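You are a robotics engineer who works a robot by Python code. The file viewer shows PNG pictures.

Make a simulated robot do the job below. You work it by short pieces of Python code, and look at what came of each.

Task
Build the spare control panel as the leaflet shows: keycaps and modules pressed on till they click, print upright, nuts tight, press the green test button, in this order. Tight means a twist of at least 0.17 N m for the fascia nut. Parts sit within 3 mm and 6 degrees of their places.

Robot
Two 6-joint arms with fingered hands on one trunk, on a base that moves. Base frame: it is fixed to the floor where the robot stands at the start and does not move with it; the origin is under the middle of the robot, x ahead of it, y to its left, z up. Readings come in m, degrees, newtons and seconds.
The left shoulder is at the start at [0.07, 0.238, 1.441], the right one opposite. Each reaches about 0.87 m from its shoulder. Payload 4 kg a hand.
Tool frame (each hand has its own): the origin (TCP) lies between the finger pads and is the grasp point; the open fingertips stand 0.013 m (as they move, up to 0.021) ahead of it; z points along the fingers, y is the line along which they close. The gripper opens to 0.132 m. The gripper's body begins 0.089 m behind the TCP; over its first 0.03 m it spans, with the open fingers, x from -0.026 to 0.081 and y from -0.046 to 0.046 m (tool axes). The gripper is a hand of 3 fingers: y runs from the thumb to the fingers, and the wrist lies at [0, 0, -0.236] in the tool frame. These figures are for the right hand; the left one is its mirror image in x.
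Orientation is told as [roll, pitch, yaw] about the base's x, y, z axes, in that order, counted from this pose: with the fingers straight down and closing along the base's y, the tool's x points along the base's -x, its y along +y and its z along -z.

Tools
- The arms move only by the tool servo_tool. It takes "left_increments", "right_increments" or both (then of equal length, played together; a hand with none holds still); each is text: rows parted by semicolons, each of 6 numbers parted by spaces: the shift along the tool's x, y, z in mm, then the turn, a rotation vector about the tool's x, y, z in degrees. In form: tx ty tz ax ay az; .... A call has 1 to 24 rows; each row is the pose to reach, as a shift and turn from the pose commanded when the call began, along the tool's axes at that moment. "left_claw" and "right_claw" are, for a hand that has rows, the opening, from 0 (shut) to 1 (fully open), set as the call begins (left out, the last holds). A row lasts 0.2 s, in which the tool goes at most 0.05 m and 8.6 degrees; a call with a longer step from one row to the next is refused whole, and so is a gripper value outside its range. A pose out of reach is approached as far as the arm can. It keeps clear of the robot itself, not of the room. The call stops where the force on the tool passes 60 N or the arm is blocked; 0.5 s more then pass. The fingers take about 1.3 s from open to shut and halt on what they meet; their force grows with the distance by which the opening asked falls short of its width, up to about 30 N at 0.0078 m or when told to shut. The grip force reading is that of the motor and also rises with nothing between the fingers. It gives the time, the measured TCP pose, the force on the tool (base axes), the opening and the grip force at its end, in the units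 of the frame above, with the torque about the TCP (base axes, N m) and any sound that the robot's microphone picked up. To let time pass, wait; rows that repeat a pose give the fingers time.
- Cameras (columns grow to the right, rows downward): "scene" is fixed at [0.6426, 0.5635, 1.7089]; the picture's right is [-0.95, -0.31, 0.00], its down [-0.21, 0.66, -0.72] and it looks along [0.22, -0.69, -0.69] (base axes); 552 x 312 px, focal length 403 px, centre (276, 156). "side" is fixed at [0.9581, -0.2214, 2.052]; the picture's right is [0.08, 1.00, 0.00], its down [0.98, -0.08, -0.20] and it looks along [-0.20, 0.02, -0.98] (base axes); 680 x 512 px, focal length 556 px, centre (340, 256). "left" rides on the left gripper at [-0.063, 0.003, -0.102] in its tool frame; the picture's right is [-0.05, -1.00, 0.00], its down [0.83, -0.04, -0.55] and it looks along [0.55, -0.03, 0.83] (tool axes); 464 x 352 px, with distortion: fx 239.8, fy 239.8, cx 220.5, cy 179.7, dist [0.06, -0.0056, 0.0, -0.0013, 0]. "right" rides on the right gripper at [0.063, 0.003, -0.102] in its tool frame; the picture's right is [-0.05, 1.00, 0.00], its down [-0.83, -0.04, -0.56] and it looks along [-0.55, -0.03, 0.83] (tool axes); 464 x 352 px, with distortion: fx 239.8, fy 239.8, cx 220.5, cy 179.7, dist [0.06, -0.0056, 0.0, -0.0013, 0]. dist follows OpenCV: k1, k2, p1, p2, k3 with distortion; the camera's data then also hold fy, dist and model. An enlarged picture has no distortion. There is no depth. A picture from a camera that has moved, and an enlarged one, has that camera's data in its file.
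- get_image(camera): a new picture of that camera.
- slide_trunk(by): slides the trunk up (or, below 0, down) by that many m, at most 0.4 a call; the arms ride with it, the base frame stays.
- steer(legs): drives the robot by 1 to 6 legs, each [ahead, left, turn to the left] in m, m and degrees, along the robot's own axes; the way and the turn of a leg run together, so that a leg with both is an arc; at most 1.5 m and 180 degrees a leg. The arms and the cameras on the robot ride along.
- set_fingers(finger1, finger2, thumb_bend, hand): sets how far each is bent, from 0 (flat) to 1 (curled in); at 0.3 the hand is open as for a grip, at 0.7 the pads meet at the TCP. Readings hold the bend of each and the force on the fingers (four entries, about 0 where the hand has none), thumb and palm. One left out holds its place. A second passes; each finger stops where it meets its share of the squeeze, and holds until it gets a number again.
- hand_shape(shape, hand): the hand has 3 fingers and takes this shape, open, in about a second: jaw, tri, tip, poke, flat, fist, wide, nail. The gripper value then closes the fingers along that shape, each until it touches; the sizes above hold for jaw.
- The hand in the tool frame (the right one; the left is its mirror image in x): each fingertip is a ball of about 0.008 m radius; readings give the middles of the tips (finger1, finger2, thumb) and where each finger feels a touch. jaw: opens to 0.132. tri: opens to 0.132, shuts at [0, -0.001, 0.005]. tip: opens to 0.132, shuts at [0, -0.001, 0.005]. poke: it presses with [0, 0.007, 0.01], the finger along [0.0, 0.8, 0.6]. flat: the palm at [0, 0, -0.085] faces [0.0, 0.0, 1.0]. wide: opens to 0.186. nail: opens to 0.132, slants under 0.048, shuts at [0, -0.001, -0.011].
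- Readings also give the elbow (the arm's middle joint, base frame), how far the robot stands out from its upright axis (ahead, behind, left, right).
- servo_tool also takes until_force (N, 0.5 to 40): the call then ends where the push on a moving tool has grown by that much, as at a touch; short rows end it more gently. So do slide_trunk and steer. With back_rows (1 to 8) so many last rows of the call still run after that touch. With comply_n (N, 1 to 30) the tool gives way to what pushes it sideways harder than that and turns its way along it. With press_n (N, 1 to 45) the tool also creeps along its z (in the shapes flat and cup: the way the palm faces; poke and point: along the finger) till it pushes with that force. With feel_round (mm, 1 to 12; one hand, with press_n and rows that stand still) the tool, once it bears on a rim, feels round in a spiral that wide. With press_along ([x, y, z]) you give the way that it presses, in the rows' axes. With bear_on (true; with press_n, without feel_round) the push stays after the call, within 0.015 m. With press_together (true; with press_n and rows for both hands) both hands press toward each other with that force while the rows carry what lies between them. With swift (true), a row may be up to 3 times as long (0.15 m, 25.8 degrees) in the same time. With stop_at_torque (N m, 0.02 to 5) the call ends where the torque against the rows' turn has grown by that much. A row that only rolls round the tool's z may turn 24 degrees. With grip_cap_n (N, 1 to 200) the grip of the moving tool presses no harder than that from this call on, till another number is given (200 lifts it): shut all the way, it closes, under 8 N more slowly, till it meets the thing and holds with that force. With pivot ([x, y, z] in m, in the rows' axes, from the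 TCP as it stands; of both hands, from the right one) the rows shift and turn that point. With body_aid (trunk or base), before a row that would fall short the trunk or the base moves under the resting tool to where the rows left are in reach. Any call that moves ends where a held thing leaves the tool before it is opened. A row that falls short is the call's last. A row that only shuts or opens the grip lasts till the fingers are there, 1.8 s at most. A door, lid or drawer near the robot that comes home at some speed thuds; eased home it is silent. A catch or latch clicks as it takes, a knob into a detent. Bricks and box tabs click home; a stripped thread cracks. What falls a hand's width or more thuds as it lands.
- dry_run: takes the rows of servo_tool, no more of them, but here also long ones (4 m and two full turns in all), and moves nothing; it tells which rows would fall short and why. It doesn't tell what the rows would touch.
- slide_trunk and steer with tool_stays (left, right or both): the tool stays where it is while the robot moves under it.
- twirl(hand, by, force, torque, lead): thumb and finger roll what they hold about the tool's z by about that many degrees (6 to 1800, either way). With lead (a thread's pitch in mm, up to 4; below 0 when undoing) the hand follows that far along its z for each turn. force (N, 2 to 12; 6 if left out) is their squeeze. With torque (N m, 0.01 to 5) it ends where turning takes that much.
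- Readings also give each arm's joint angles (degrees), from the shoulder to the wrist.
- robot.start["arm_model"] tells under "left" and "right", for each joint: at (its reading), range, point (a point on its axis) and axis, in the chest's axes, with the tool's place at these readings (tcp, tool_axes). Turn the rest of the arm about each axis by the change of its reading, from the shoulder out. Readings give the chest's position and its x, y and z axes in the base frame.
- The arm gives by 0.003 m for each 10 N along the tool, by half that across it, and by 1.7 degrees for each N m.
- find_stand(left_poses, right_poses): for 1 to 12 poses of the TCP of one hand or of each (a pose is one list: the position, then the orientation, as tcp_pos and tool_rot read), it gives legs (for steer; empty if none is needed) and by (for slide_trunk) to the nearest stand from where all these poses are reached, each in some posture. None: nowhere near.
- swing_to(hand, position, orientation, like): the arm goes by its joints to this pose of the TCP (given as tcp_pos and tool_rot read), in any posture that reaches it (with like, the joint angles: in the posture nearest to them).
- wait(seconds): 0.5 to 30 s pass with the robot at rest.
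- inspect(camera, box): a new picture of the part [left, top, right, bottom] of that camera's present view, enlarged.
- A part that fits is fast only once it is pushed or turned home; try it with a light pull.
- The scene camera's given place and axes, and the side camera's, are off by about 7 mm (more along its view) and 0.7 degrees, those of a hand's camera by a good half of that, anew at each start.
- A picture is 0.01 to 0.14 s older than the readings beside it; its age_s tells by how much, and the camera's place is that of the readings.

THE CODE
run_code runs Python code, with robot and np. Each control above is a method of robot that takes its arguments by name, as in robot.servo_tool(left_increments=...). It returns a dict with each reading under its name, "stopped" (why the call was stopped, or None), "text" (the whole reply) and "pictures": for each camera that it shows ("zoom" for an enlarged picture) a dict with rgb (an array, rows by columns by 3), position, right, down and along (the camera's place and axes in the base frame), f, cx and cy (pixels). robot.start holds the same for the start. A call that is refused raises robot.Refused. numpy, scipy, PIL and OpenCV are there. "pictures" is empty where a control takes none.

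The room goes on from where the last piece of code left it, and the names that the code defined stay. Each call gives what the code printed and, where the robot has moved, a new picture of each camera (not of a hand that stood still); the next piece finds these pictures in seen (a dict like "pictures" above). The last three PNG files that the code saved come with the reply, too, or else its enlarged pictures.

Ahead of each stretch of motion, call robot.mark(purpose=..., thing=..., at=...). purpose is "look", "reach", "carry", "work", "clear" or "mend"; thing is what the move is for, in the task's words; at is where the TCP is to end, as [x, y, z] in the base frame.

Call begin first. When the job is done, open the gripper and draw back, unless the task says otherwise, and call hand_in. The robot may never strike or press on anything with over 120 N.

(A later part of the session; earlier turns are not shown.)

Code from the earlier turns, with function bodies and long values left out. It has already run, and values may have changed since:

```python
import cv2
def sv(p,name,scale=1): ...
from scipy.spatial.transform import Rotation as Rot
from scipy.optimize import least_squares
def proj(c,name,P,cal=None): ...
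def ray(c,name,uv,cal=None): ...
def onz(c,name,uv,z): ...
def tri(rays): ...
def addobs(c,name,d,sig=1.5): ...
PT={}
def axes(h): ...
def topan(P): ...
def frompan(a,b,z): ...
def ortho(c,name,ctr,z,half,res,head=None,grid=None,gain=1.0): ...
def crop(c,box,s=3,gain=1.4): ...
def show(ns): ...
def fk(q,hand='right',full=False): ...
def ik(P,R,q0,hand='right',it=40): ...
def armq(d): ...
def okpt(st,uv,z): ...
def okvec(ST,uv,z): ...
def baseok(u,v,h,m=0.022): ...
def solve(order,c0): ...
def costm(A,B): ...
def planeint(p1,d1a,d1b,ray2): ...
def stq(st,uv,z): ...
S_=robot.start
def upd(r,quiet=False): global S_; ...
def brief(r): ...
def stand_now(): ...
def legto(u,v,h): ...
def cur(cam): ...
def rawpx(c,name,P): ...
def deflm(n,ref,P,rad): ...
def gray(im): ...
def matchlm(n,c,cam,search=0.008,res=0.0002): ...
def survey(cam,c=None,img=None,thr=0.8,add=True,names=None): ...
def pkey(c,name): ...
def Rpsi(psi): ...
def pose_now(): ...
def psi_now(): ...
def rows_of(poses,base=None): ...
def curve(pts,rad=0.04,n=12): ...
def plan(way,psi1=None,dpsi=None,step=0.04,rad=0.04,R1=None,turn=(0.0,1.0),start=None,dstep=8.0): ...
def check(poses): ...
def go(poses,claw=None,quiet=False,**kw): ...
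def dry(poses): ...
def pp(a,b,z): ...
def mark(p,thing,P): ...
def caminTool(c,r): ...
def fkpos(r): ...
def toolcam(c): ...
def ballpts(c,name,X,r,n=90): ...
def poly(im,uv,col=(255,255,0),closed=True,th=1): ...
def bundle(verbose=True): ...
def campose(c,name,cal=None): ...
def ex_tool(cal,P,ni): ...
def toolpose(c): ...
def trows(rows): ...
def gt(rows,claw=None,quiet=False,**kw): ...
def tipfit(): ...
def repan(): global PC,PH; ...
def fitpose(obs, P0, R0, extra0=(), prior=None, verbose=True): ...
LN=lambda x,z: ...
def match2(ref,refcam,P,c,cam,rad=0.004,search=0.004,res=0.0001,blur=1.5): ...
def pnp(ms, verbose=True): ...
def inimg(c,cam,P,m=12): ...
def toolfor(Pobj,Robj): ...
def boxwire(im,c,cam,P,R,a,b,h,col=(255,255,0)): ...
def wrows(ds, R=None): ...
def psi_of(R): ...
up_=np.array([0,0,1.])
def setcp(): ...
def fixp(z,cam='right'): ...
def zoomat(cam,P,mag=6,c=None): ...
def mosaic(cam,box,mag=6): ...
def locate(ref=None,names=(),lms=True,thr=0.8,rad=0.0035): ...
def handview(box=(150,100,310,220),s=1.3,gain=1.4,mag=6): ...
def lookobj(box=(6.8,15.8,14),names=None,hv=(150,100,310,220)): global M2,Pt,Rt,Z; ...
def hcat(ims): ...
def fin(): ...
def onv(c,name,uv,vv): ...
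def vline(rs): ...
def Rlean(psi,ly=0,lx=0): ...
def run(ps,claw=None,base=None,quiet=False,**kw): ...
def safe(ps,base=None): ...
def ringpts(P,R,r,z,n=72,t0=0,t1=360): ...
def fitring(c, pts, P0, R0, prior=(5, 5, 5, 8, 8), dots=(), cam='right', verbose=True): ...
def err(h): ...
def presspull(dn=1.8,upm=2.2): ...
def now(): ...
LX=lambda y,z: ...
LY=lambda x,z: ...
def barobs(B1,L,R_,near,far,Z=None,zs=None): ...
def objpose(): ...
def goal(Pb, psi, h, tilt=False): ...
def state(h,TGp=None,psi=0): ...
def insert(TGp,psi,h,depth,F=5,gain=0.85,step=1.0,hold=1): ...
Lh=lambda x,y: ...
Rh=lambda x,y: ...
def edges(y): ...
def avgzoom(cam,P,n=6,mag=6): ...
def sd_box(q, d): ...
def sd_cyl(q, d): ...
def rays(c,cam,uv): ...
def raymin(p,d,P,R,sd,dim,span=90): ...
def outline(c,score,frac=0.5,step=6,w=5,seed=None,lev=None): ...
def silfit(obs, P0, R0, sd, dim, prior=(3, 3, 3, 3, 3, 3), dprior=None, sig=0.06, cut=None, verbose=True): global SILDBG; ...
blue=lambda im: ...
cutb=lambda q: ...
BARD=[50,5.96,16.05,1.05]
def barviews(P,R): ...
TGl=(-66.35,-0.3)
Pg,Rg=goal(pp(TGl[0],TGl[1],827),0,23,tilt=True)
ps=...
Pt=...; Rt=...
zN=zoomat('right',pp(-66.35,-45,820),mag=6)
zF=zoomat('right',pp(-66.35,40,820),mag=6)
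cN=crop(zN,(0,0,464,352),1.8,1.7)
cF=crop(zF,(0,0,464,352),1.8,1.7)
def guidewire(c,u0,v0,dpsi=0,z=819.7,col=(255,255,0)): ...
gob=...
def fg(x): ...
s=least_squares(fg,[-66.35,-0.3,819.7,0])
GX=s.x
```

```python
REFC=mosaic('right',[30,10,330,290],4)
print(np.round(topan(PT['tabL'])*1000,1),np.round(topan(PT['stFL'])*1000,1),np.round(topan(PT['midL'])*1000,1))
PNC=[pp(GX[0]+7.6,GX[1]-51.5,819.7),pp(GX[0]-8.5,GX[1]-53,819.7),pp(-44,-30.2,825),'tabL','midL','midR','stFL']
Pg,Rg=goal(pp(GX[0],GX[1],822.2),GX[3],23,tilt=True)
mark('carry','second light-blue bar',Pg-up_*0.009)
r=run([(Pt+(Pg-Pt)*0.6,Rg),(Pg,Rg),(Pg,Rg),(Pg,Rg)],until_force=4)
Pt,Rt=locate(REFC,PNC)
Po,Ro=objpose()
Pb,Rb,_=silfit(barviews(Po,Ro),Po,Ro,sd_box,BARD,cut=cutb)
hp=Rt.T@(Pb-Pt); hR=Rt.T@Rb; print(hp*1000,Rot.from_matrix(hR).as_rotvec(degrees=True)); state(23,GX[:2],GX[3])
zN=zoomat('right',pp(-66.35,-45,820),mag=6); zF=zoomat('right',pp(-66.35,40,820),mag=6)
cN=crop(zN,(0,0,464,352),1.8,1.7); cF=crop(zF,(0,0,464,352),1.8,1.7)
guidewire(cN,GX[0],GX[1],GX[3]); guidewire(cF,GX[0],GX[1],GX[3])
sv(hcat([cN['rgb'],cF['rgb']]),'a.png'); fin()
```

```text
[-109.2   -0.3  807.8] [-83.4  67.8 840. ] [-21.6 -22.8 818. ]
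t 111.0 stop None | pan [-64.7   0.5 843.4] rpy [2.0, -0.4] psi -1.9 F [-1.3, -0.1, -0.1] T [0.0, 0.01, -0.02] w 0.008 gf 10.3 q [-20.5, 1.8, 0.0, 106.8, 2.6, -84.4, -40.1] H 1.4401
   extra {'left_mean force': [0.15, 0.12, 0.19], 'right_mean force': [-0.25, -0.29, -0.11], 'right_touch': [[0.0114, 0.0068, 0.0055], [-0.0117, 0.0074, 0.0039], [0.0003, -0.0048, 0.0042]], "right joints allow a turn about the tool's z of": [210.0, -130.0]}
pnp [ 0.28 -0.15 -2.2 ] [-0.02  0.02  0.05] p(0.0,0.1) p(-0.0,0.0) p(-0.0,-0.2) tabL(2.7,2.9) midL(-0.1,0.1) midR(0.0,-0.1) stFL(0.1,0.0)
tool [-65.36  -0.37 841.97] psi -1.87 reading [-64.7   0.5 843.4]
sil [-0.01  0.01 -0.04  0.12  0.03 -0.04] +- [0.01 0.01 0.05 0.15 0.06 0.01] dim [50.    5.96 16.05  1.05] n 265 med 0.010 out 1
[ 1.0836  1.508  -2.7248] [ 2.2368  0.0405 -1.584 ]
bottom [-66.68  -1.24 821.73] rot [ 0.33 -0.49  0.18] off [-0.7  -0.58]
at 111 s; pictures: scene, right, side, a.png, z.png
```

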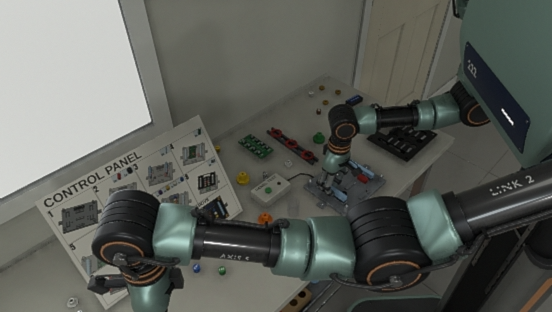

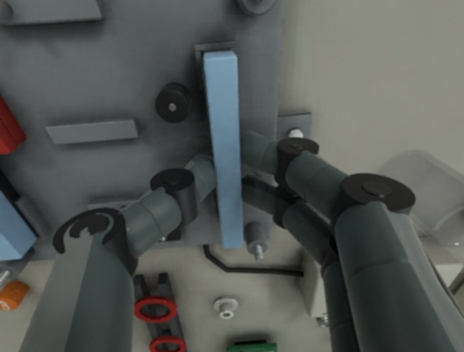

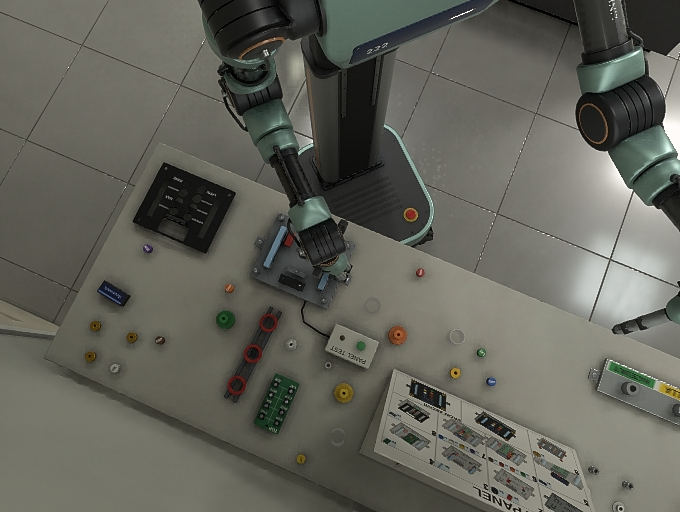

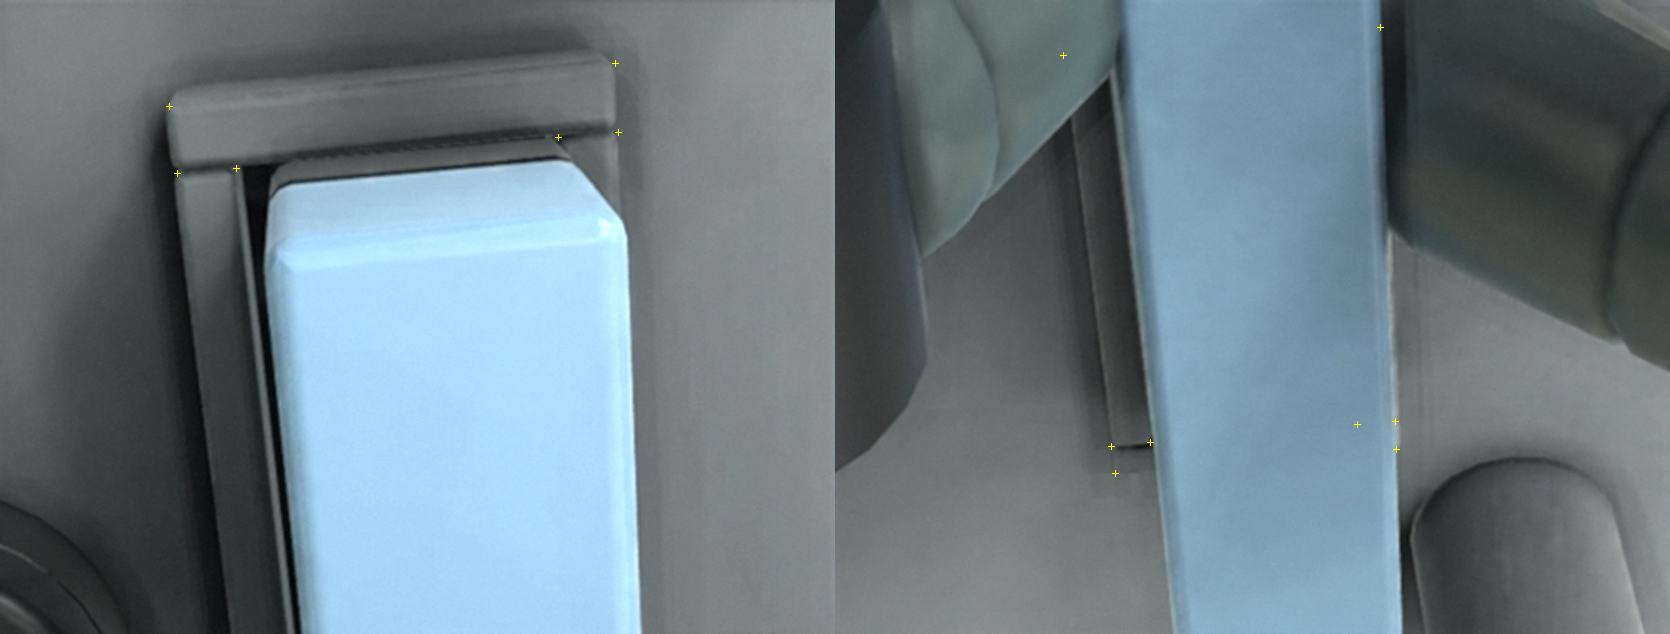

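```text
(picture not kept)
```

```python
PNC=[p for p in PNC if not(isinstance(p,str) and p=='tabL')]
def trim(TGp,psi,h,zb,gain=0.8,rgain=0.65,tilt=True,hold=2,**kw):
    Pg,Rg=goal(pp(TGp[0],TGp[1],zb),psi,h,tilt=tilt)
    R2=Rt@Rot.from_rotvec(Rot.from_matrix(Rt.T@Rg).as_rotvec()*rgain).as_matrix()
    Po,Ro=objpose(); b0=Po+Ro@np.array([0,0,h/1000]); b1=b0+(pp(TGp[0],TGp[1],zb)-b0)*gain
    P2=b1-R2@(hp+hR@np.array([0,0,h/1000]))
    return run([(P2,R2)]*(1+hold),**kw)
r=trim(GX,GX[3],23,821.5)
Pt,Rt=locate(REFC,PNC); bot=state(23,GX[:2],GX[3]); Po,Ro=objpose()
ends=[topan(Po+Ro@np.array([x,0,0.023]))*1000 for x in (0.05,-0.05)]; print(np.round(ends,2))
e=max(abs(ends[0][0]-(GX[0]+50*np.sin(np.radians(GX[3])))),abs(ends[1][0]-(GX[0]-50*np.sin(np.radians(GX[3])))),abs(bot[1]-GX[1])); print('worst',e)
if e<0.32:
    r=gt(wrows([(0,0,-z) for z in np.arange(1,12.1,1.0)]),until_force=6)
    Pt,Rt=locate(REFC,PNC); state(23,GX[:2],GX[3])
zN=zoomat('right',pp(-66.35,-45,820),mag=6); zF=zoomat('right',pp(-66.35,40,820),mag=6)
cN=crop(zN,(0,0,464,352),1.8,1.7); cF=crop(zF,(0,0,464,352),1.8,1.7)
sv(hcat([cN['rgb'],cF['rgb']]),'a.png'); fin()
```

```text
t 111.7 stop None | pan [-62.8   1.3 843. ] rpy [2.2, 0.0] psi -2.0 F [0.4, -0.1, 0.4] T [0.03, -0.01, 0.0] w 0.008 gf 9.8 q [-20.5, 2.5, 0.0, 106.8, 3.7, -84.5, -39.9] H 1.4401
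   extra {'left_mean force': [-0.14, -0.29, -0.18], 'right_mean force': [0.16, 0.18, 0.0], 'right_touch': [[0.0112, 0.007, 0.0052], [-0.0119, 0.007, 0.005], [-0.0006, -0.0054, 0.0044]], "right joints allow a turn about the tool's z of": [210.0, -130.0]}
pnp [-1.46  0.39 -1.23] [-0.04  0.01 -0.04] p(0.1,0.1) p(-0.1,-0.1) p(-0.0,-0.2) midL(-0.1,0.1) midR(0.0,-0.0) stFL(0.1,0.0)
tool [-64.6    0.14 842.06] psi -1.91 reading [-62.8   1.3 843. ]
bottom [-66.02  -0.89 821.84] rot [ 0.03 -0.01  0.2 ] off [-0.04 -0.24]
[[-66.3  -50.89 821.83]
 [-65.74  49.1  821.85]]
worst 0.23858768626350468
t 114.5 stop stopped in row 11 (right hand): the force on the tool changed by as much as was asked; the commanded pose now lies on the row's line, as far along as the tool got | pan [-63.4  -0.  833.8] rpy [2.2, 0.0] psi -2.0 F [0.1, 0.2, 0.3] T [-0.01, -0.02, -0.01] w 0.0084 gf 10.1 q [-20.2, 2.4, 0.0, 105.1, 3.7, -83.1, -40.0] H 1.4401
   extra {'right_touch': [[0.0108, 0.0057, 0.0048], [-0.0116, 0.0069, 0.0045], [-0.0001, -0.0051, 0.005]], "right joints allow a turn about the tool's z of": [210.0, -130.0], 'heard': 'snap', 'stopped in row 11 (right hand)': "the force on the tool changed by as much as was asked; the commanded pose now lies on the row's line, as far along as the tool got"}
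pnp [ 0.33  0.46 -0.23] [-0.06  0.06  0.01] p(0.1,0.2) p(-0.0,-0.1) p(-0.0,-0.2) midL(-0.1,0.1) midR(0.1,-0.1) stFL(0.1,0.1)
tool [-64.95   0.49 834.04] psi -1.91 reading [-63.4  -0.  833.8]
bottom [-66.37  -0.55 813.82] rot [ 0.05 -0.01  0.2 ] off [-0.39  0.11]
at 114 s; pictures: scene, right, side, a.png, z.png
```

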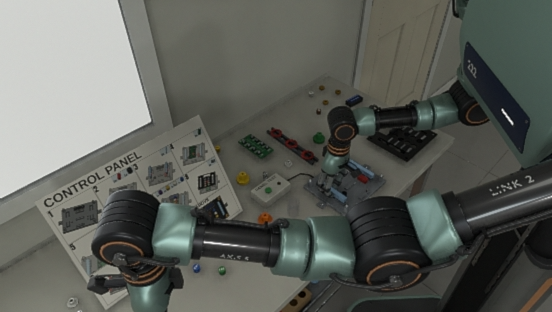

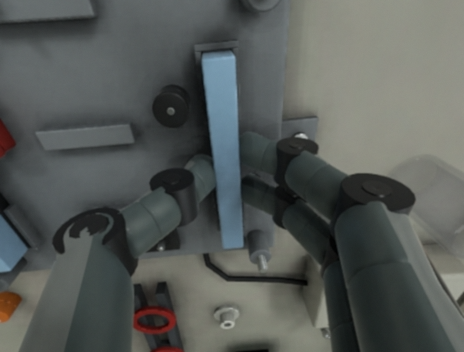

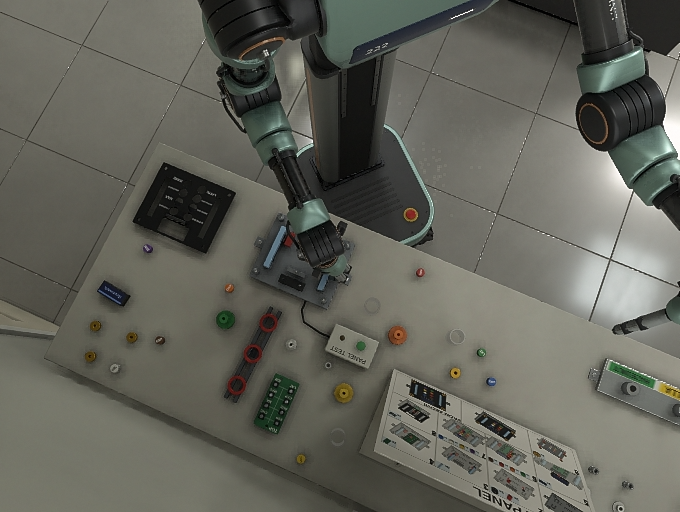

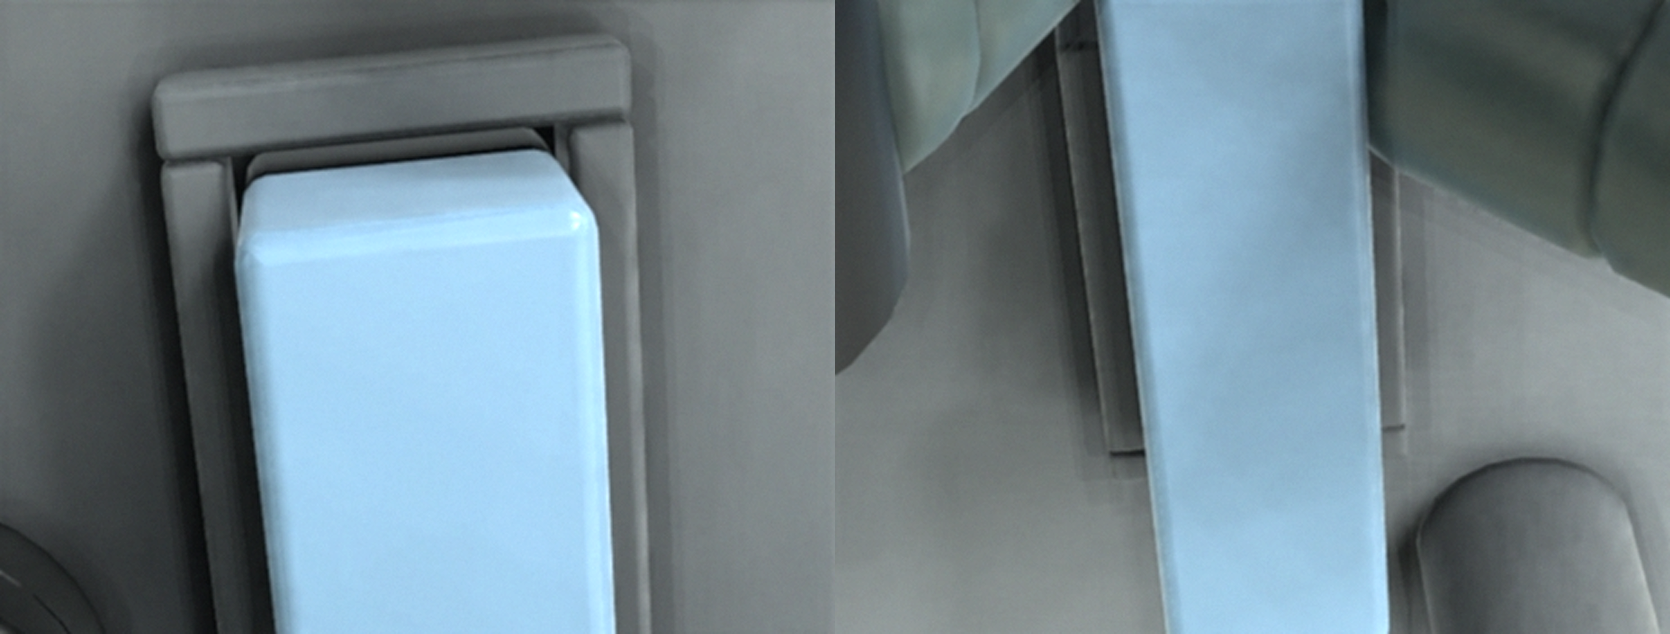

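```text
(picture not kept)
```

```python
mark('work','second light-blue bar',Pt)
r=presspull()
Pt,Rt=locate(REFC,PNC); Po,Ro=objpose()
Pb,Rb,_=silfit(barviews(Po,Ro),Po,Ro,sd_box,BARD,cut=cutb); print(np.round(topan(Pb)*1000,2),Rot.from_matrix(Rpsi(0).T@Rb).as_rotvec(degrees=True))
S3=mosaic('side',[240,360,320,445],6)
sv(ortho(S3,'side',pp(-79.5,310,817),0.817,(0.05,0.075),0.00015,grid=0.01,gain=1.6),'a.png')
zc=zoomat('scene',pp(-79.5,310,815)); sv(crop(zc,(100,20,450,300),3,1.6),'b.png'); fin()
show(['pcbF','pcbN','bhF','bhN','pESP','pAME','pCAP','pLAT','pCHO','pMIL','pMAC','pRIN','Ltop','xF','xN'])
```

```text
pull: F [1.0, -1.7, -3.6] mean [1.1, -1.48, -3.72] heard None [4.5, 3.8, 0.0, 0.1, 9.5, 0.0] None
pnp [ 0.45 -0.32 -1.  ] [-0.    0.03 -0.04] p(0.1,0.2) p(-0.0,-0.1) p(0.0,-0.2) midL(-0.2,0.2) midR(0.0,-0.1) stFL(0.1,-0.0)
tool [-65.03   0.32 834.6 ] psi -1.89 reading [-63.2  -0.1 835.3]
sil [-0.2  -0.46  0.33 -0.28  0.28 -0.29] +- [0.01 0.01 0.05 0.13 0.06 0.01] dim [50.    5.96 16.05  1.05] n 262 med 0.009 out 0
[-66.01  -0.53 837.05] [-0.2897  0.2292  0.0247]
pcbF [ -0.2  32.7 827.4]
pcbN [ 11.9 -69.2 827.1]
bhF [-79.5 361.5 817. ]
bhN [-67.7 259.5 817.1]
pESP [-97.4 346.1 827.4]
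pAME [-97.6 322.3 828. ]
pCAP [-97.6 298.4 827.9]
pLAT [-97.6 274.5 828. ]
pCHO [-61.6 346.2 827.6]
pMIL [-61.7 322.5 828.1]
pMAC [-61.6 298.4 827.9]
pRIN [-61.6 274.6 827.9]
Ltop [-93.8 361.2 817.1]
xF [-79.5 346.7 817.1]
xN [-79.4 275.  817.4]
at 116 s; pictures: scene, side, a.png, b.png, z.png
```

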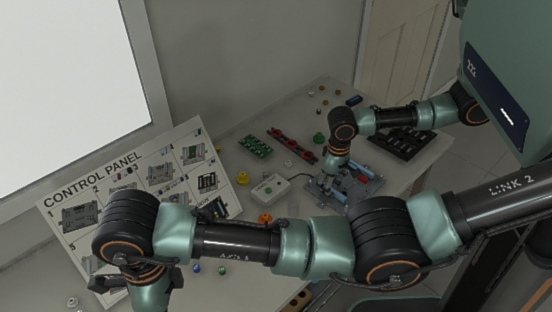

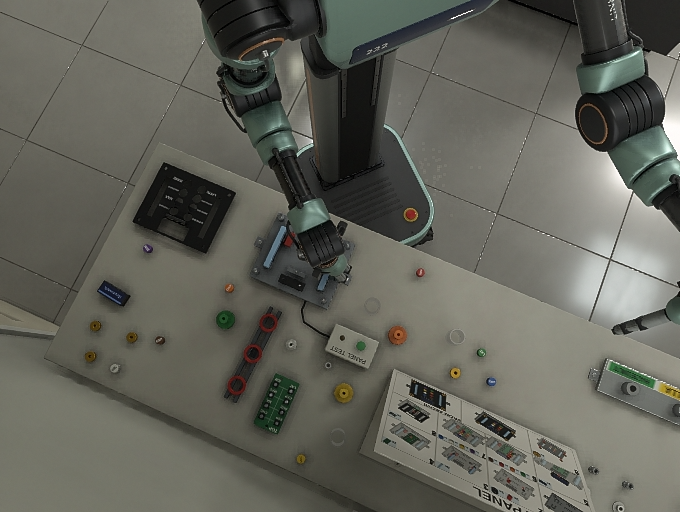

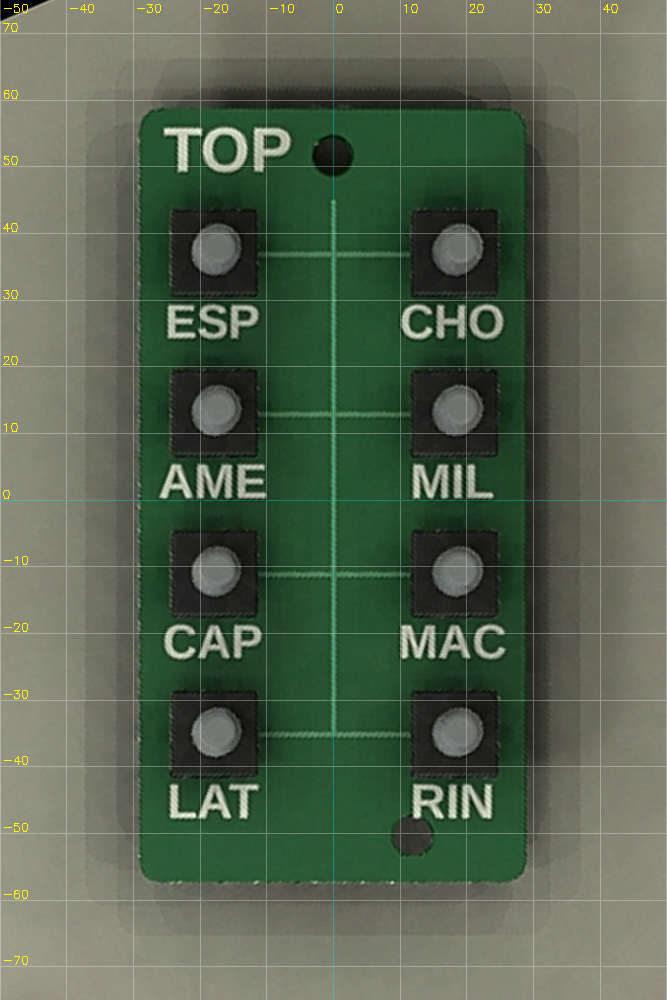

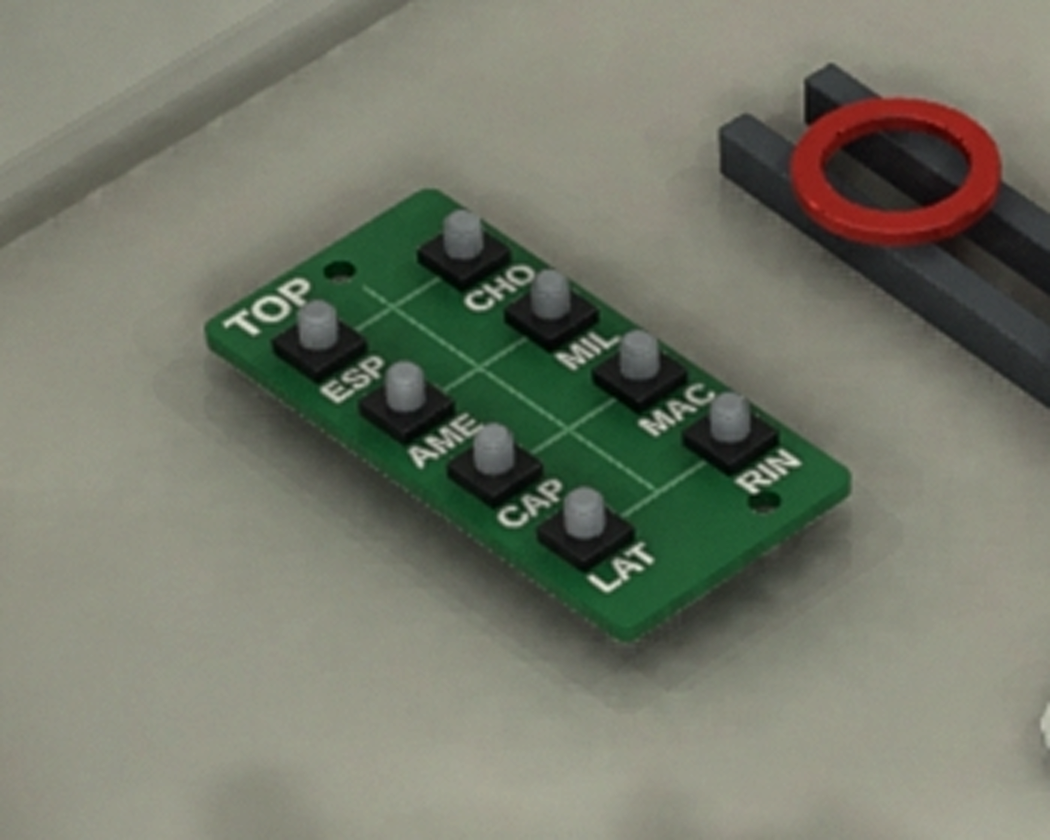

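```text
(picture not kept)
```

```python
O0=np.array([-0.33,-0.2])
dp=lambda a,b,z: pp(a+O0[0],b+O0[1],z)
ms=[(c,dp(-66+a,b,819.7),np.array(uv,float),0.08,'g') for c,uv,(a,b) in gob]
pnp(ms); 
c=crop(REFC,(0,300,700,1000),2,1.5)
for X in [dp(0,33,826.9),dp(0,33,818),dp(-22,-23,818),dp(22,-23,818),dp(-22,-13,818),dp(22,-13,818),dp(-22,-23,812.5),dp(22,-23,812.5),dp(-22,28,818),dp(22,28,818),dp(22,28,812.5),dp(-44,-30,825),dp(22,38,818)]:
    uv=proj(c,'right',X); cv2.drawMarker(c['rgb'],(int(uv[0]),int(uv[1])),(255,255,0),cv2.MARKER_CROSS,9,1)
sv(c,'a.png'); cREF=c
```

```text
pnp [0.24 0.25 0.31] [-0.02  0.06 -0.08] g(0.1,-0.1) g(-0.1,-0.1) g(-0.1,0.1) g(0.0,0.1) g(0.1,0.0)
at 116 s; pictures: a.png
```

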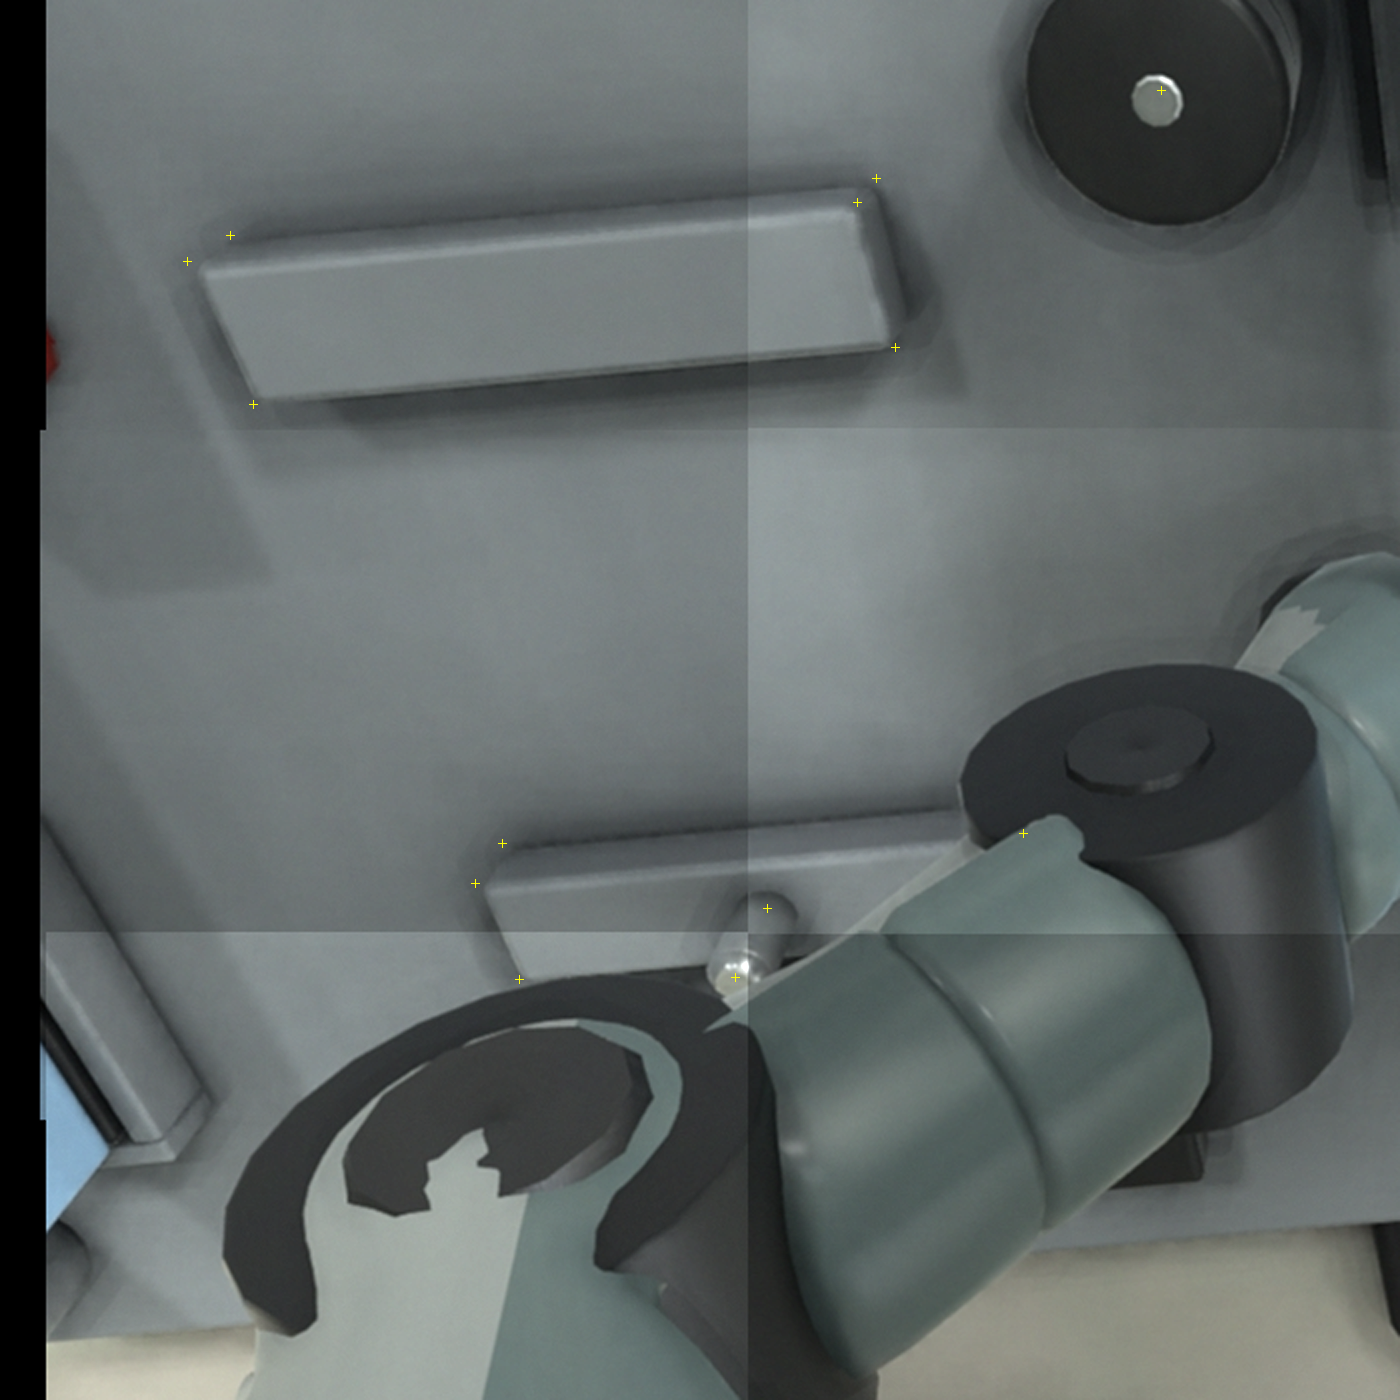

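```python
st=stand_now(); print(np.round(st,3))
for H_ in (1.44,1.40,1.36,1.32):
    s_=(st[0],st[1],st[2],H_); print(H_)
    for n,uv,z in [('pcb',(-79.5,331),.8215),('pcbhi',(-79.5,331),.88),('plc',(0,3),.826),('plchi',(0,3),.89),('disp',(358,239),.818),('dplc',(0,58),.835),('ESP',(215,291),.817),('CAP',(125,125),.817),('AME',(-257,-82),.817),('kESP',(-18,18),.84),('kAME',(-18,-6),.84),('kCAP',(-18,-30),.84)]:
        print('  ',n,stq(s_,uv,z))
```

```text
[ 0.002 -0.39  47.417  1.44 ]
1.44
   pcb None
   pcbhi [37.1  23.48 34.68 75.03  1.22 25.75]
   plc [-25.55  11.08 106.22  80.39   1.14  49.58]
   plchi [-27.55  15.01 118.94  90.55   1.15  53.4 ]
   disp [-21.37  55.11  43.89  50.46   1.26  -9.45]
   dplc [-19.58  18.62 101.97  81.79   1.14  49.61]
   ESP [-0.34 46.59 45.91 61.15  1.22  7.04]
   CAP [-27.72  41.38  91.83  63.66   1.21  44.79]
   AME [  0.34 -25.61  74.81  76.67   1.15  56.56]
   kESP [-21.96  10.87 106.41  84.17   1.14  49.54]
   kAME [-24.75   7.28 108.77  83.89   1.14  49.15]
   kCAP [-27.55   3.3  110.81  83.23   1.14  48.32]
1.4
   pcb [41.55 22.5  23.74 68.54  1.2  23.49]
   pcbhi [33.07 25.46 48.11 84.32  1.17 28.71]
   plc [-27.03  13.35 114.37  86.77   1.11  51.8 ]
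   plchi [-27.74  18.43 126.05  96.77   1.12  56.73]
   disp [-35.8   64.19  56.81  46.94   1.27  -2.17]
   dplc [-20.94  22.09 109.84  87.57   1.11  52.89]
   ESP [-8.63 52.94 58.4  63.89  1.2  14.39]
   CAP [-32.77  49.82 100.11  64.05   1.21  51.67]
   AME [ -1.88 -29.03  83.68  82.59   1.12  53.14]
   kESP [-22.95  13.   114.24  90.74   1.1   51.62]
   kAME [-25.76   8.77 116.67  90.63   1.1   50.62]
   kCAP [-28.65   4.01 118.78  90.07   1.1   49.02]
1.36
   pcb [34.46 24.56 42.75 80.41  1.14 27.5 ]
   pcbhi [31.64 27.39 57.01 91.62  1.13 30.84]
   plc [-27.73  16.27 121.86  93.06   1.07  54.63]
   plchi [-27.02  22.92 132.55 102.72   1.08  61.19]
   disp [-56.95  79.34  66.27  36.11   1.3   -2.45]
   dplc [-21.57  26.43 116.95  92.85   1.08  56.89]
   ESP [-16.32  60.71  67.69  64.01   1.2   20.25]
   CAP [-39.3   62.28 107.47  60.25   1.23  60.29]
   AME [ -3.26 -32.94  91.23  87.77   1.09  49.63]
   kESP [-23.1   15.68 121.39  97.26   1.06  54.26]
   kAME [-25.91  10.68 123.92  97.5    1.06  52.52]
   kCAP [-28.87   4.93 126.13  97.15   1.07  49.94]
1.32
   pcb [32.09 26.51 53.25 88.39  1.09 29.92]
   pcbhi [31.64 29.23 63.62 98.04  1.1  32.55]
   plc [-27.57  20.08 128.73  99.19   1.04  58.36]
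   plchi [-25.23  28.82 138.4  108.04   1.05  67.21]
   disp None
   dplc [-21.49  31.92 123.36  97.37   1.06  61.85]
   ESP [-26.04  71.45  75.09  60.14   1.21  25.05]
   CAP None
   AME [ -3.9  -37.39  97.71  92.23   1.06  45.93]
   kESP [-22.32  19.07 127.87 103.71   1.03  57.67]
   kAME [-25.08  13.13 130.54 104.55   1.02  55.06]
   kCAP [-28.07   6.13 132.9  104.63   1.02  51.21]
at 116 s; pictures: none, as the robot has not moved
```

```python
PCBc=pp(-79.55,310.6,817.0)
Gp=pp(-79.55+1.0,310.6+21,821.5)
mark('clear','second light-blue bar',Pt+up_*0.04)
P0,R0=Pt-up_*0.001,Rt
Hv=Gp+up_*0.078
ps=[(P0,R0),(P0,R0)]+plan([P0+up_*0.055,Hv],R1=Rpsi(-1.0),start=(P0,R0),turn=(0.15,0.85),rad=0.03)
if safe(ps):
    r=run(ps[:2],claw=0.55,quiet=True)
    mark('reach','circuit board',Gp+up_*0.023)
    r=run(ps[2:],base=(P0,R0))
    r=upd(robot.slide_trunk(by=-0.055))
    Pt,Rt=locate()
    M=mosaic('right',[110,10,350,270],4); sv(crop(M,(0,0,960,1040),1,1.5),'a.png'); fin()
```

```text
rows 13 ik err 0.0001 qmin [-20.   2.   0.  44.   3. -94. -59.] qmax [ 33.  25.   0. 113.  24. -81. -37.] qend [ 33.  25.   0.  44.  21. -81. -59.]
t 122.1 stop None | pan [-78.4 334.8 899.8] rpy [-0.1, 0.3] psi -0.7 F [-0.6, -0.5, -0.6] T [-0.01, 0.02, -0.02] w 0.0722 gf 0.1 q [32.7, 25.3, 0.0, 45.5, 21.3, -81.5, -59.4] H 1.4401
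   extra {"right joints allow a turn about the tool's z of": [230.0, -110.0]}
t 123.4 stop None | pan [-77.5 333.9 845.1] rpy [-0.2, 0.3] psi -0.7 F [0.2, -0.4, 0.7] T [0.02, -0.03, 0.02] w 0.0722 gf 0.0 q [32.6, 25.3, 0.0, 45.7, 21.4, -81.7, -59.4] H 1.3848
pnp [-0.71 -0.15  0.08] [ 0.   -0.02  0.  ] Ltop(-0.0,-0.0)
tool [-80.09 334.32 843.96] psi -0.67 reading [-77.5 333.9 845.1]
at 123 s; pictures: scene, right, left, side, a.png, z.png
```

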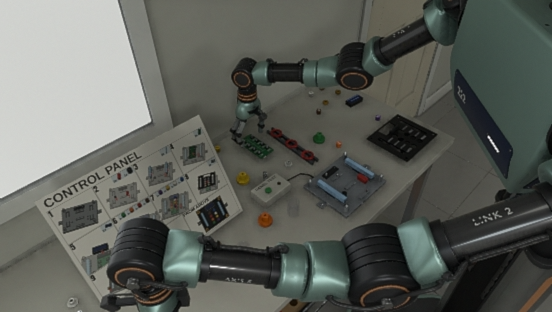

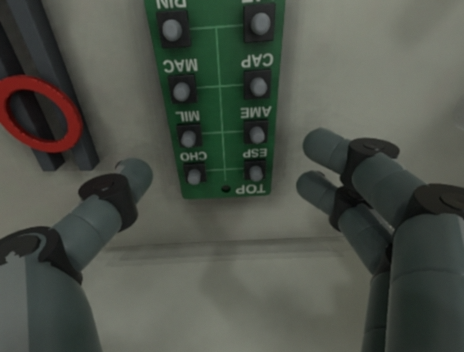

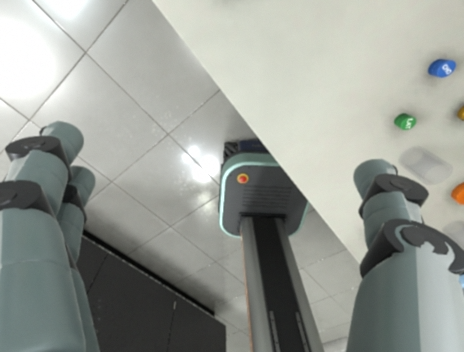

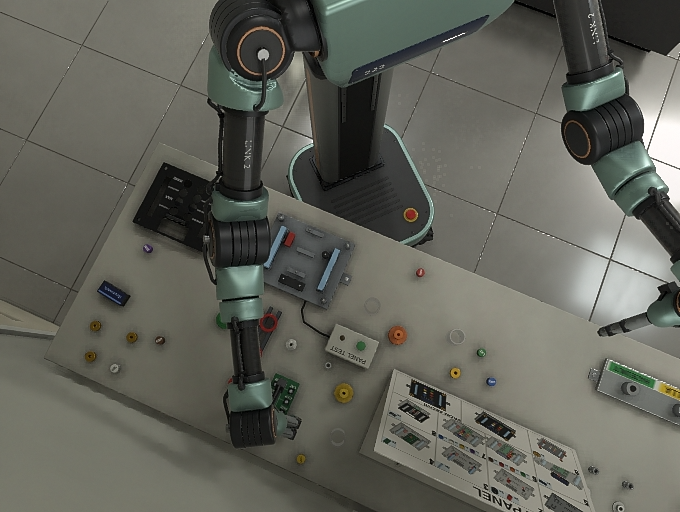

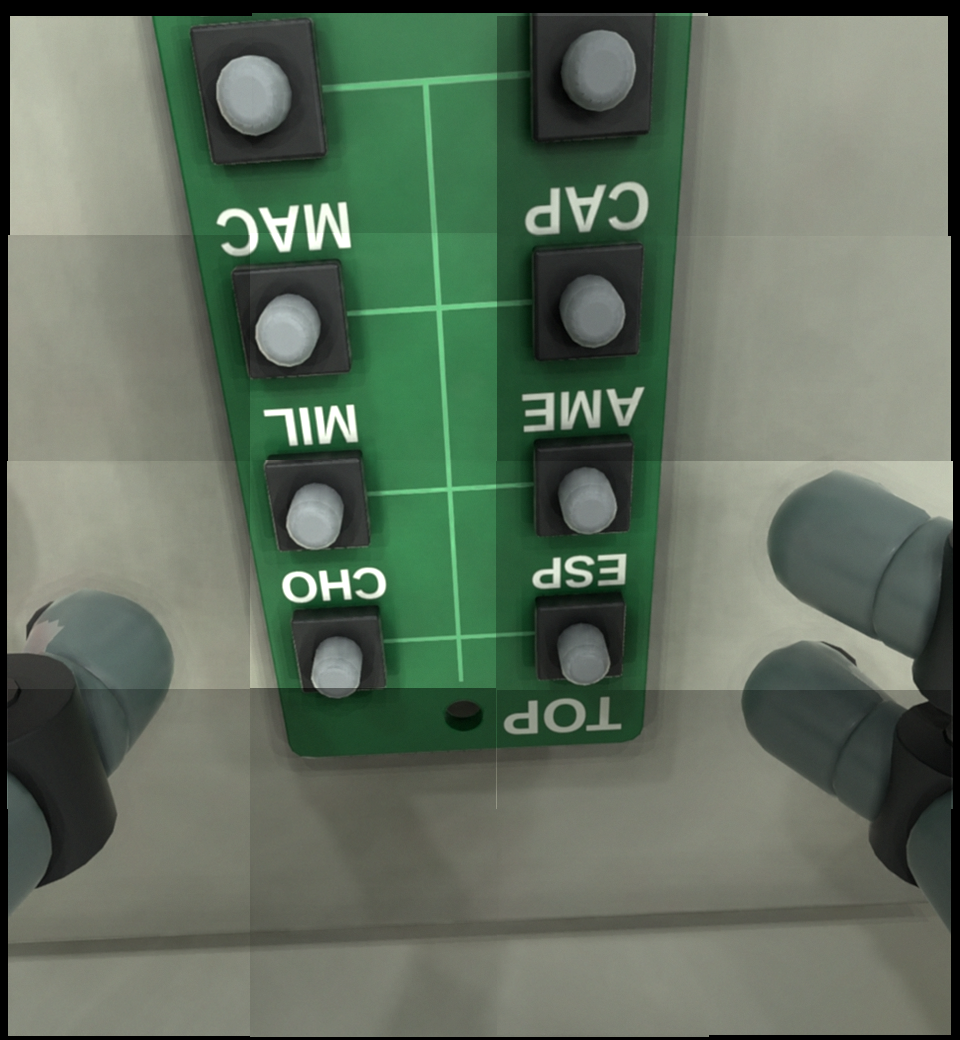

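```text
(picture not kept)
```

```python
Lc=lambda a,b,z=0: np.array([-b,-a,-z])/1000.
def oortho(c,cam,P,R,ab,half,res,z=0):
    n=int(round(2*half/res)); g=(np.arange(n)+.5)*res-half; A,B=np.meshgrid(ab[0]+g,ab[1]-g)
    X=P+np.stack([-B,-A,np.full_like(A,-z)],-1).reshape(-1,3)@R.T/1000
    uv=proj(c,cam,X).reshape(n,n,2).astype(np.float32)-.5
    return cv2.remap(c['rgb'],uv[...,0],uv[...,1],cv2.INTER_CUBIC)
def tmatch(T,I,res,blurT=1.0,blurI=1.5):
    T=cv2.GaussianBlur(gray(T),(0,0),blurT); I=cv2.GaussianBlur(gray(I),(0,0),blurI); s=(I.shape[0]-T.shape[0])//2
    R=cv2.matchTemplate(I,T,cv2.TM_CCOEFF_NORMED); j,i=np.unravel_index(R.argmax(),R.shape)
    if not(0<i<2*s and 0<j<2*s): return None,0
    dx=.5*(R[j,i-1]-R[j,i+1])/(R[j,i-1]-2*R[j,i]+R[j,i+1]); dy=.5*(R[j-1,i]-R[j+1,i])/(R[j-1,i]-2*R[j,i]+R[j+1,i])
    return np.array([(i+dx-s)*res,-(j+dy-s)*res]),R[j,i]
PCBref=(S3,'side',pp(-79.5,310.8,817.0),Rpsi(0))
PCBF=[((0,36),3.5),((0,12),3.5),((0,-12),3.5),((0,-36),3.5),((-20,52),3.5),((-11,52),3.5)]+[((s*u_,v_),3.0) for s in(1,-1) for u_ in (14,21) for v_ in (26,2,-22,-46)]
def featobs(ref,F,P,R,search=3.0,thr=0.8,res=0.1):
    c=cur('right'); ob=[]
    for ab,h in F:
        X=P+R@Lc(*ab)
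        z=zoomat('right',X,c=c,mag=5)
        if z is None or not inimg(z,'right',X,m=25): continue
        off,s=tmatch(oortho(ref[0],ref[1],ref[2],ref[3],ab,h,res),oortho(z,'right',P,R,ab,h+search,res),res,1.0,2.0 if ref[1]=='side' else 1.0)
        if s>thr: ob.append((z,Lc(*ab),proj(z,'right',P+R@Lc(ab[0]+off[0],ab[1]+off[1]))))
    return ob
def featfit(ob,P0,R0,prior=(5,5,5,5,5,5),verbose=True):
    PR=np.array(prior,float); mk=lambda x:(P0+R0@x[:3]/1000,R0@Rot.from_rotvec(x[3:6],degrees=True).as_matrix())
    def f(x):
        P,R=mk(x); return np.r_[np.concatenate([(proj(z,'right',P+R@m)-uv)/z['f']*np.linalg.norm(P+R@m-z['position'])*1000/0.05 for z,m,uv in ob]),x/PR]
    s=least_squares(f,np.zeros(6),loss='cauchy',f_scale=8); s=least_squares(f,s.x,loss='cauchy',f_scale=2); e=np.linalg.norm(s.fun[:-6].reshape(-1,2),axis=1)*0.05
    if verbose: print('feat',np.round(s.x,2),'+-',np.round(np.sqrt(np.diag(np.linalg.inv(s.jac.T@s.jac))),2),'n',len(ob),'med %.3f out %d'%(np.median(e),(e>.2).sum()))
    return mk(s.x)
def pcbpose(P,R,it=2):
    for k in range(it): P,R=featfit(featobs(PCBref,PCBF,P,R,search=3.0 if k==0 else 1.0),P,R)
    fin(); return P,R
Pb,Rb=pcbpose(PCBref[2],PCBref[3]); print(np.round(topan(Pb)*1000,2),Rot.from_matrix(Rpsi(0).T@Rb).as_rotvec(degrees=True),Rt.T@(Pb-Pt)*1000)
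print(S_['right_fingertips'])
```

```text
feat [-0.77  0.25  1.11 -0.03 -0.07  0.03] +- [0.02 0.01 0.08 0.13 0.09 0.02] n 18 med 0.016 out 0
feat [-0.    0.    0.   -0.03 -0.01 -0.  ] +- [0.02 0.01 0.07 0.13 0.09 0.02] n 18 med 0.011 out 0
[-79.75 311.58 815.89] [-0.0512 -0.0798  0.0276] [22.6486 -0.5202 28.1405]
[[0.0125, 0.0446, 0.0048], [-0.012, 0.0441, 0.0057], [-0.0006, -0.045, 0.0037]]
at 123 s; pictures: z.png
```

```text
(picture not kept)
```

```python
Rg=Rb@Rot.from_euler('z',0.3,degrees=True).as_matrix(); Pg=Pb-Rg@np.array([0.0215,0.0003,0.0048])
mark('reach','circuit board',Pg)
r=run(plan([Pg+up_*0.003],R1=Rg,start=(Pt,Rt),step=0.010)+[(Pg,Rg),(Pg,Rg),(Pg,Rg)],until_force=5)
Pt,Rt=locate(); Pb,Rb=pcbpose(Pb,Rb); print(np.round(topan(Pb)*1000,2),Rot.from_matrix(Rt.T@Rb).as_rotvec(degrees=True),Rt.T@(Pb-Pt)*1000)
```

```text
t 125.9 stop None | pan [-75.4 333.3 820.3] rpy [0.2, 0.0] psi -0.7 F [0.2, 0.0, 0.3] T [0.0, -0.01, 0.03] w 0.0722 gf 0.0 q [34.1, 24.4, 0.0, 38.9, 20.8, -76.2, -61.2] H 1.3848
   extra {'left_mean force': [0.04, -0.03, 0.03], 'right_mean force': [-0.3, 0.11, -0.14], "right joints allow a turn about the tool's z of": [230.0, -110.0]}
pnp [ 0.01  0.5  -0.07] [-0.01  0.    0.  ] Ltop(0.0,0.0)
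tool [-78.36 333.15 819.57] psi -0.66 reading [-75.4 333.3 820.3]
feat [ 0.28 -0.02 -0.53 -0.02  0.04  0.03] +- [0.02 0.01 0.06 0.11 0.07 0.02] n 18 med 0.013 out 0
feat [ 0.01  0.   -0.02  0.    0.03  0.  ] +- [0.02 0.01 0.06 0.11 0.08 0.02] n 18 med 0.011 out 0
[-79.74 311.29 816.44] [ 0.1133 -0.0661 -0.5985] [21.8746  1.1139  3.1503]
at 126 s; pictures: scene, right, side, z.png
```

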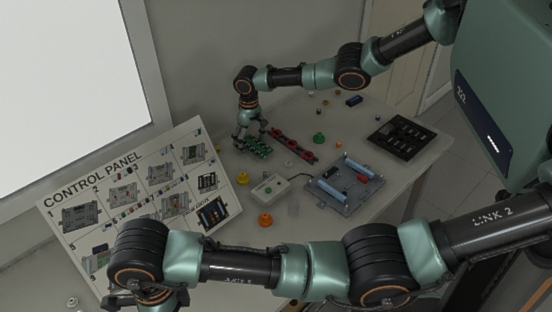

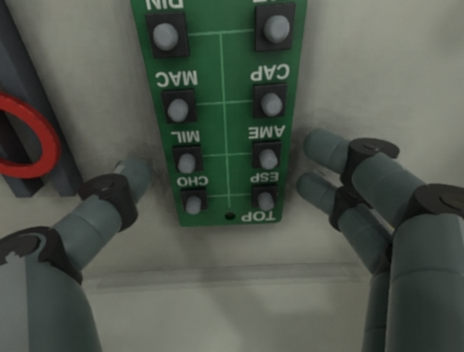

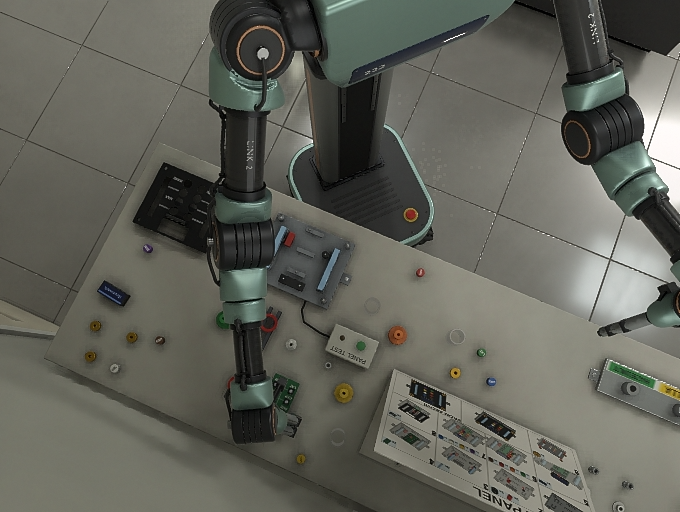

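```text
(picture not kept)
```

```python
r=gt([(0,0.7,-1.2),(0,0.7,-1.2)],quiet=True)
r=gt([(0,0,0),(0,0,0)],claw=0.25,grip_cap_n=12)
Pt,Rt=locate(); Pb,Rb=pcbpose(Pb,Rb); hp=Rt.T@(Pb-Pt); hR=Rt.T@Rb
print(np.round(topan(Pb)*1000,2),Rot.from_matrix(hR).as_rotvec(degrees=True),hp*1000,S_['right_fingertips'],S_['right_finger forces'])
```

```text
t 127.8 stop None | pan [-78.8 333.7 822.5] rpy [0.1, 0.0] psi -0.7 F [0.3, 0.3, 1.8] T [-0.05, 0.04, 0.02] w 0.0524 gf 12.3 q [34.1, 24.4, 0.0, 39.4, 20.7, -76.6, -61.0] H 1.3848
   extra {'left_mean force': [-0.03, 0.13, -0.3], 'right_mean force': [0.12, 0.07, 0.39], 'right_touch': [[0.0113, 0.0294, 0.005], [-0.0113, 0.0288, 0.006], [0.0, -0.0294, 0.0072]], "right joints allow a turn about the tool's z of": [230.0, -110.0]}
pnp [-0.3   0.15  0.02] [-0.   -0.01  0.  ] Ltop(-0.0,0.0)
tool [-79.55 333.59 821.94] psi -0.59 reading [-78.8 333.7 822.5]
feat [ 0.19  0.01 -0.13 -0.44  0.01  0.04] +- [0.02 0.01 0.06 0.11 0.08 0.02] n 18 med 0.009 out 0
feat [-0.    0.   -0.    0.01  0.    0.  ] +- [0.02 0.01 0.06 0.11 0.08 0.02] n 18 med 0.013 out 0
[-79.75 311.1  816.57] [-0.4211 -0.0163 -0.4815] [22.4874 -0.0315  5.3708] [[0.0117, 0.0338, 0.0051], [-0.0114, 0.0351, 0.0043], [0.0003, -0.0348, 0.0047]] [5.3, 5.7, 0.1, 0.0, 10.5, 0.0]
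at 128 s; pictures: scene, right, side, z.png
```

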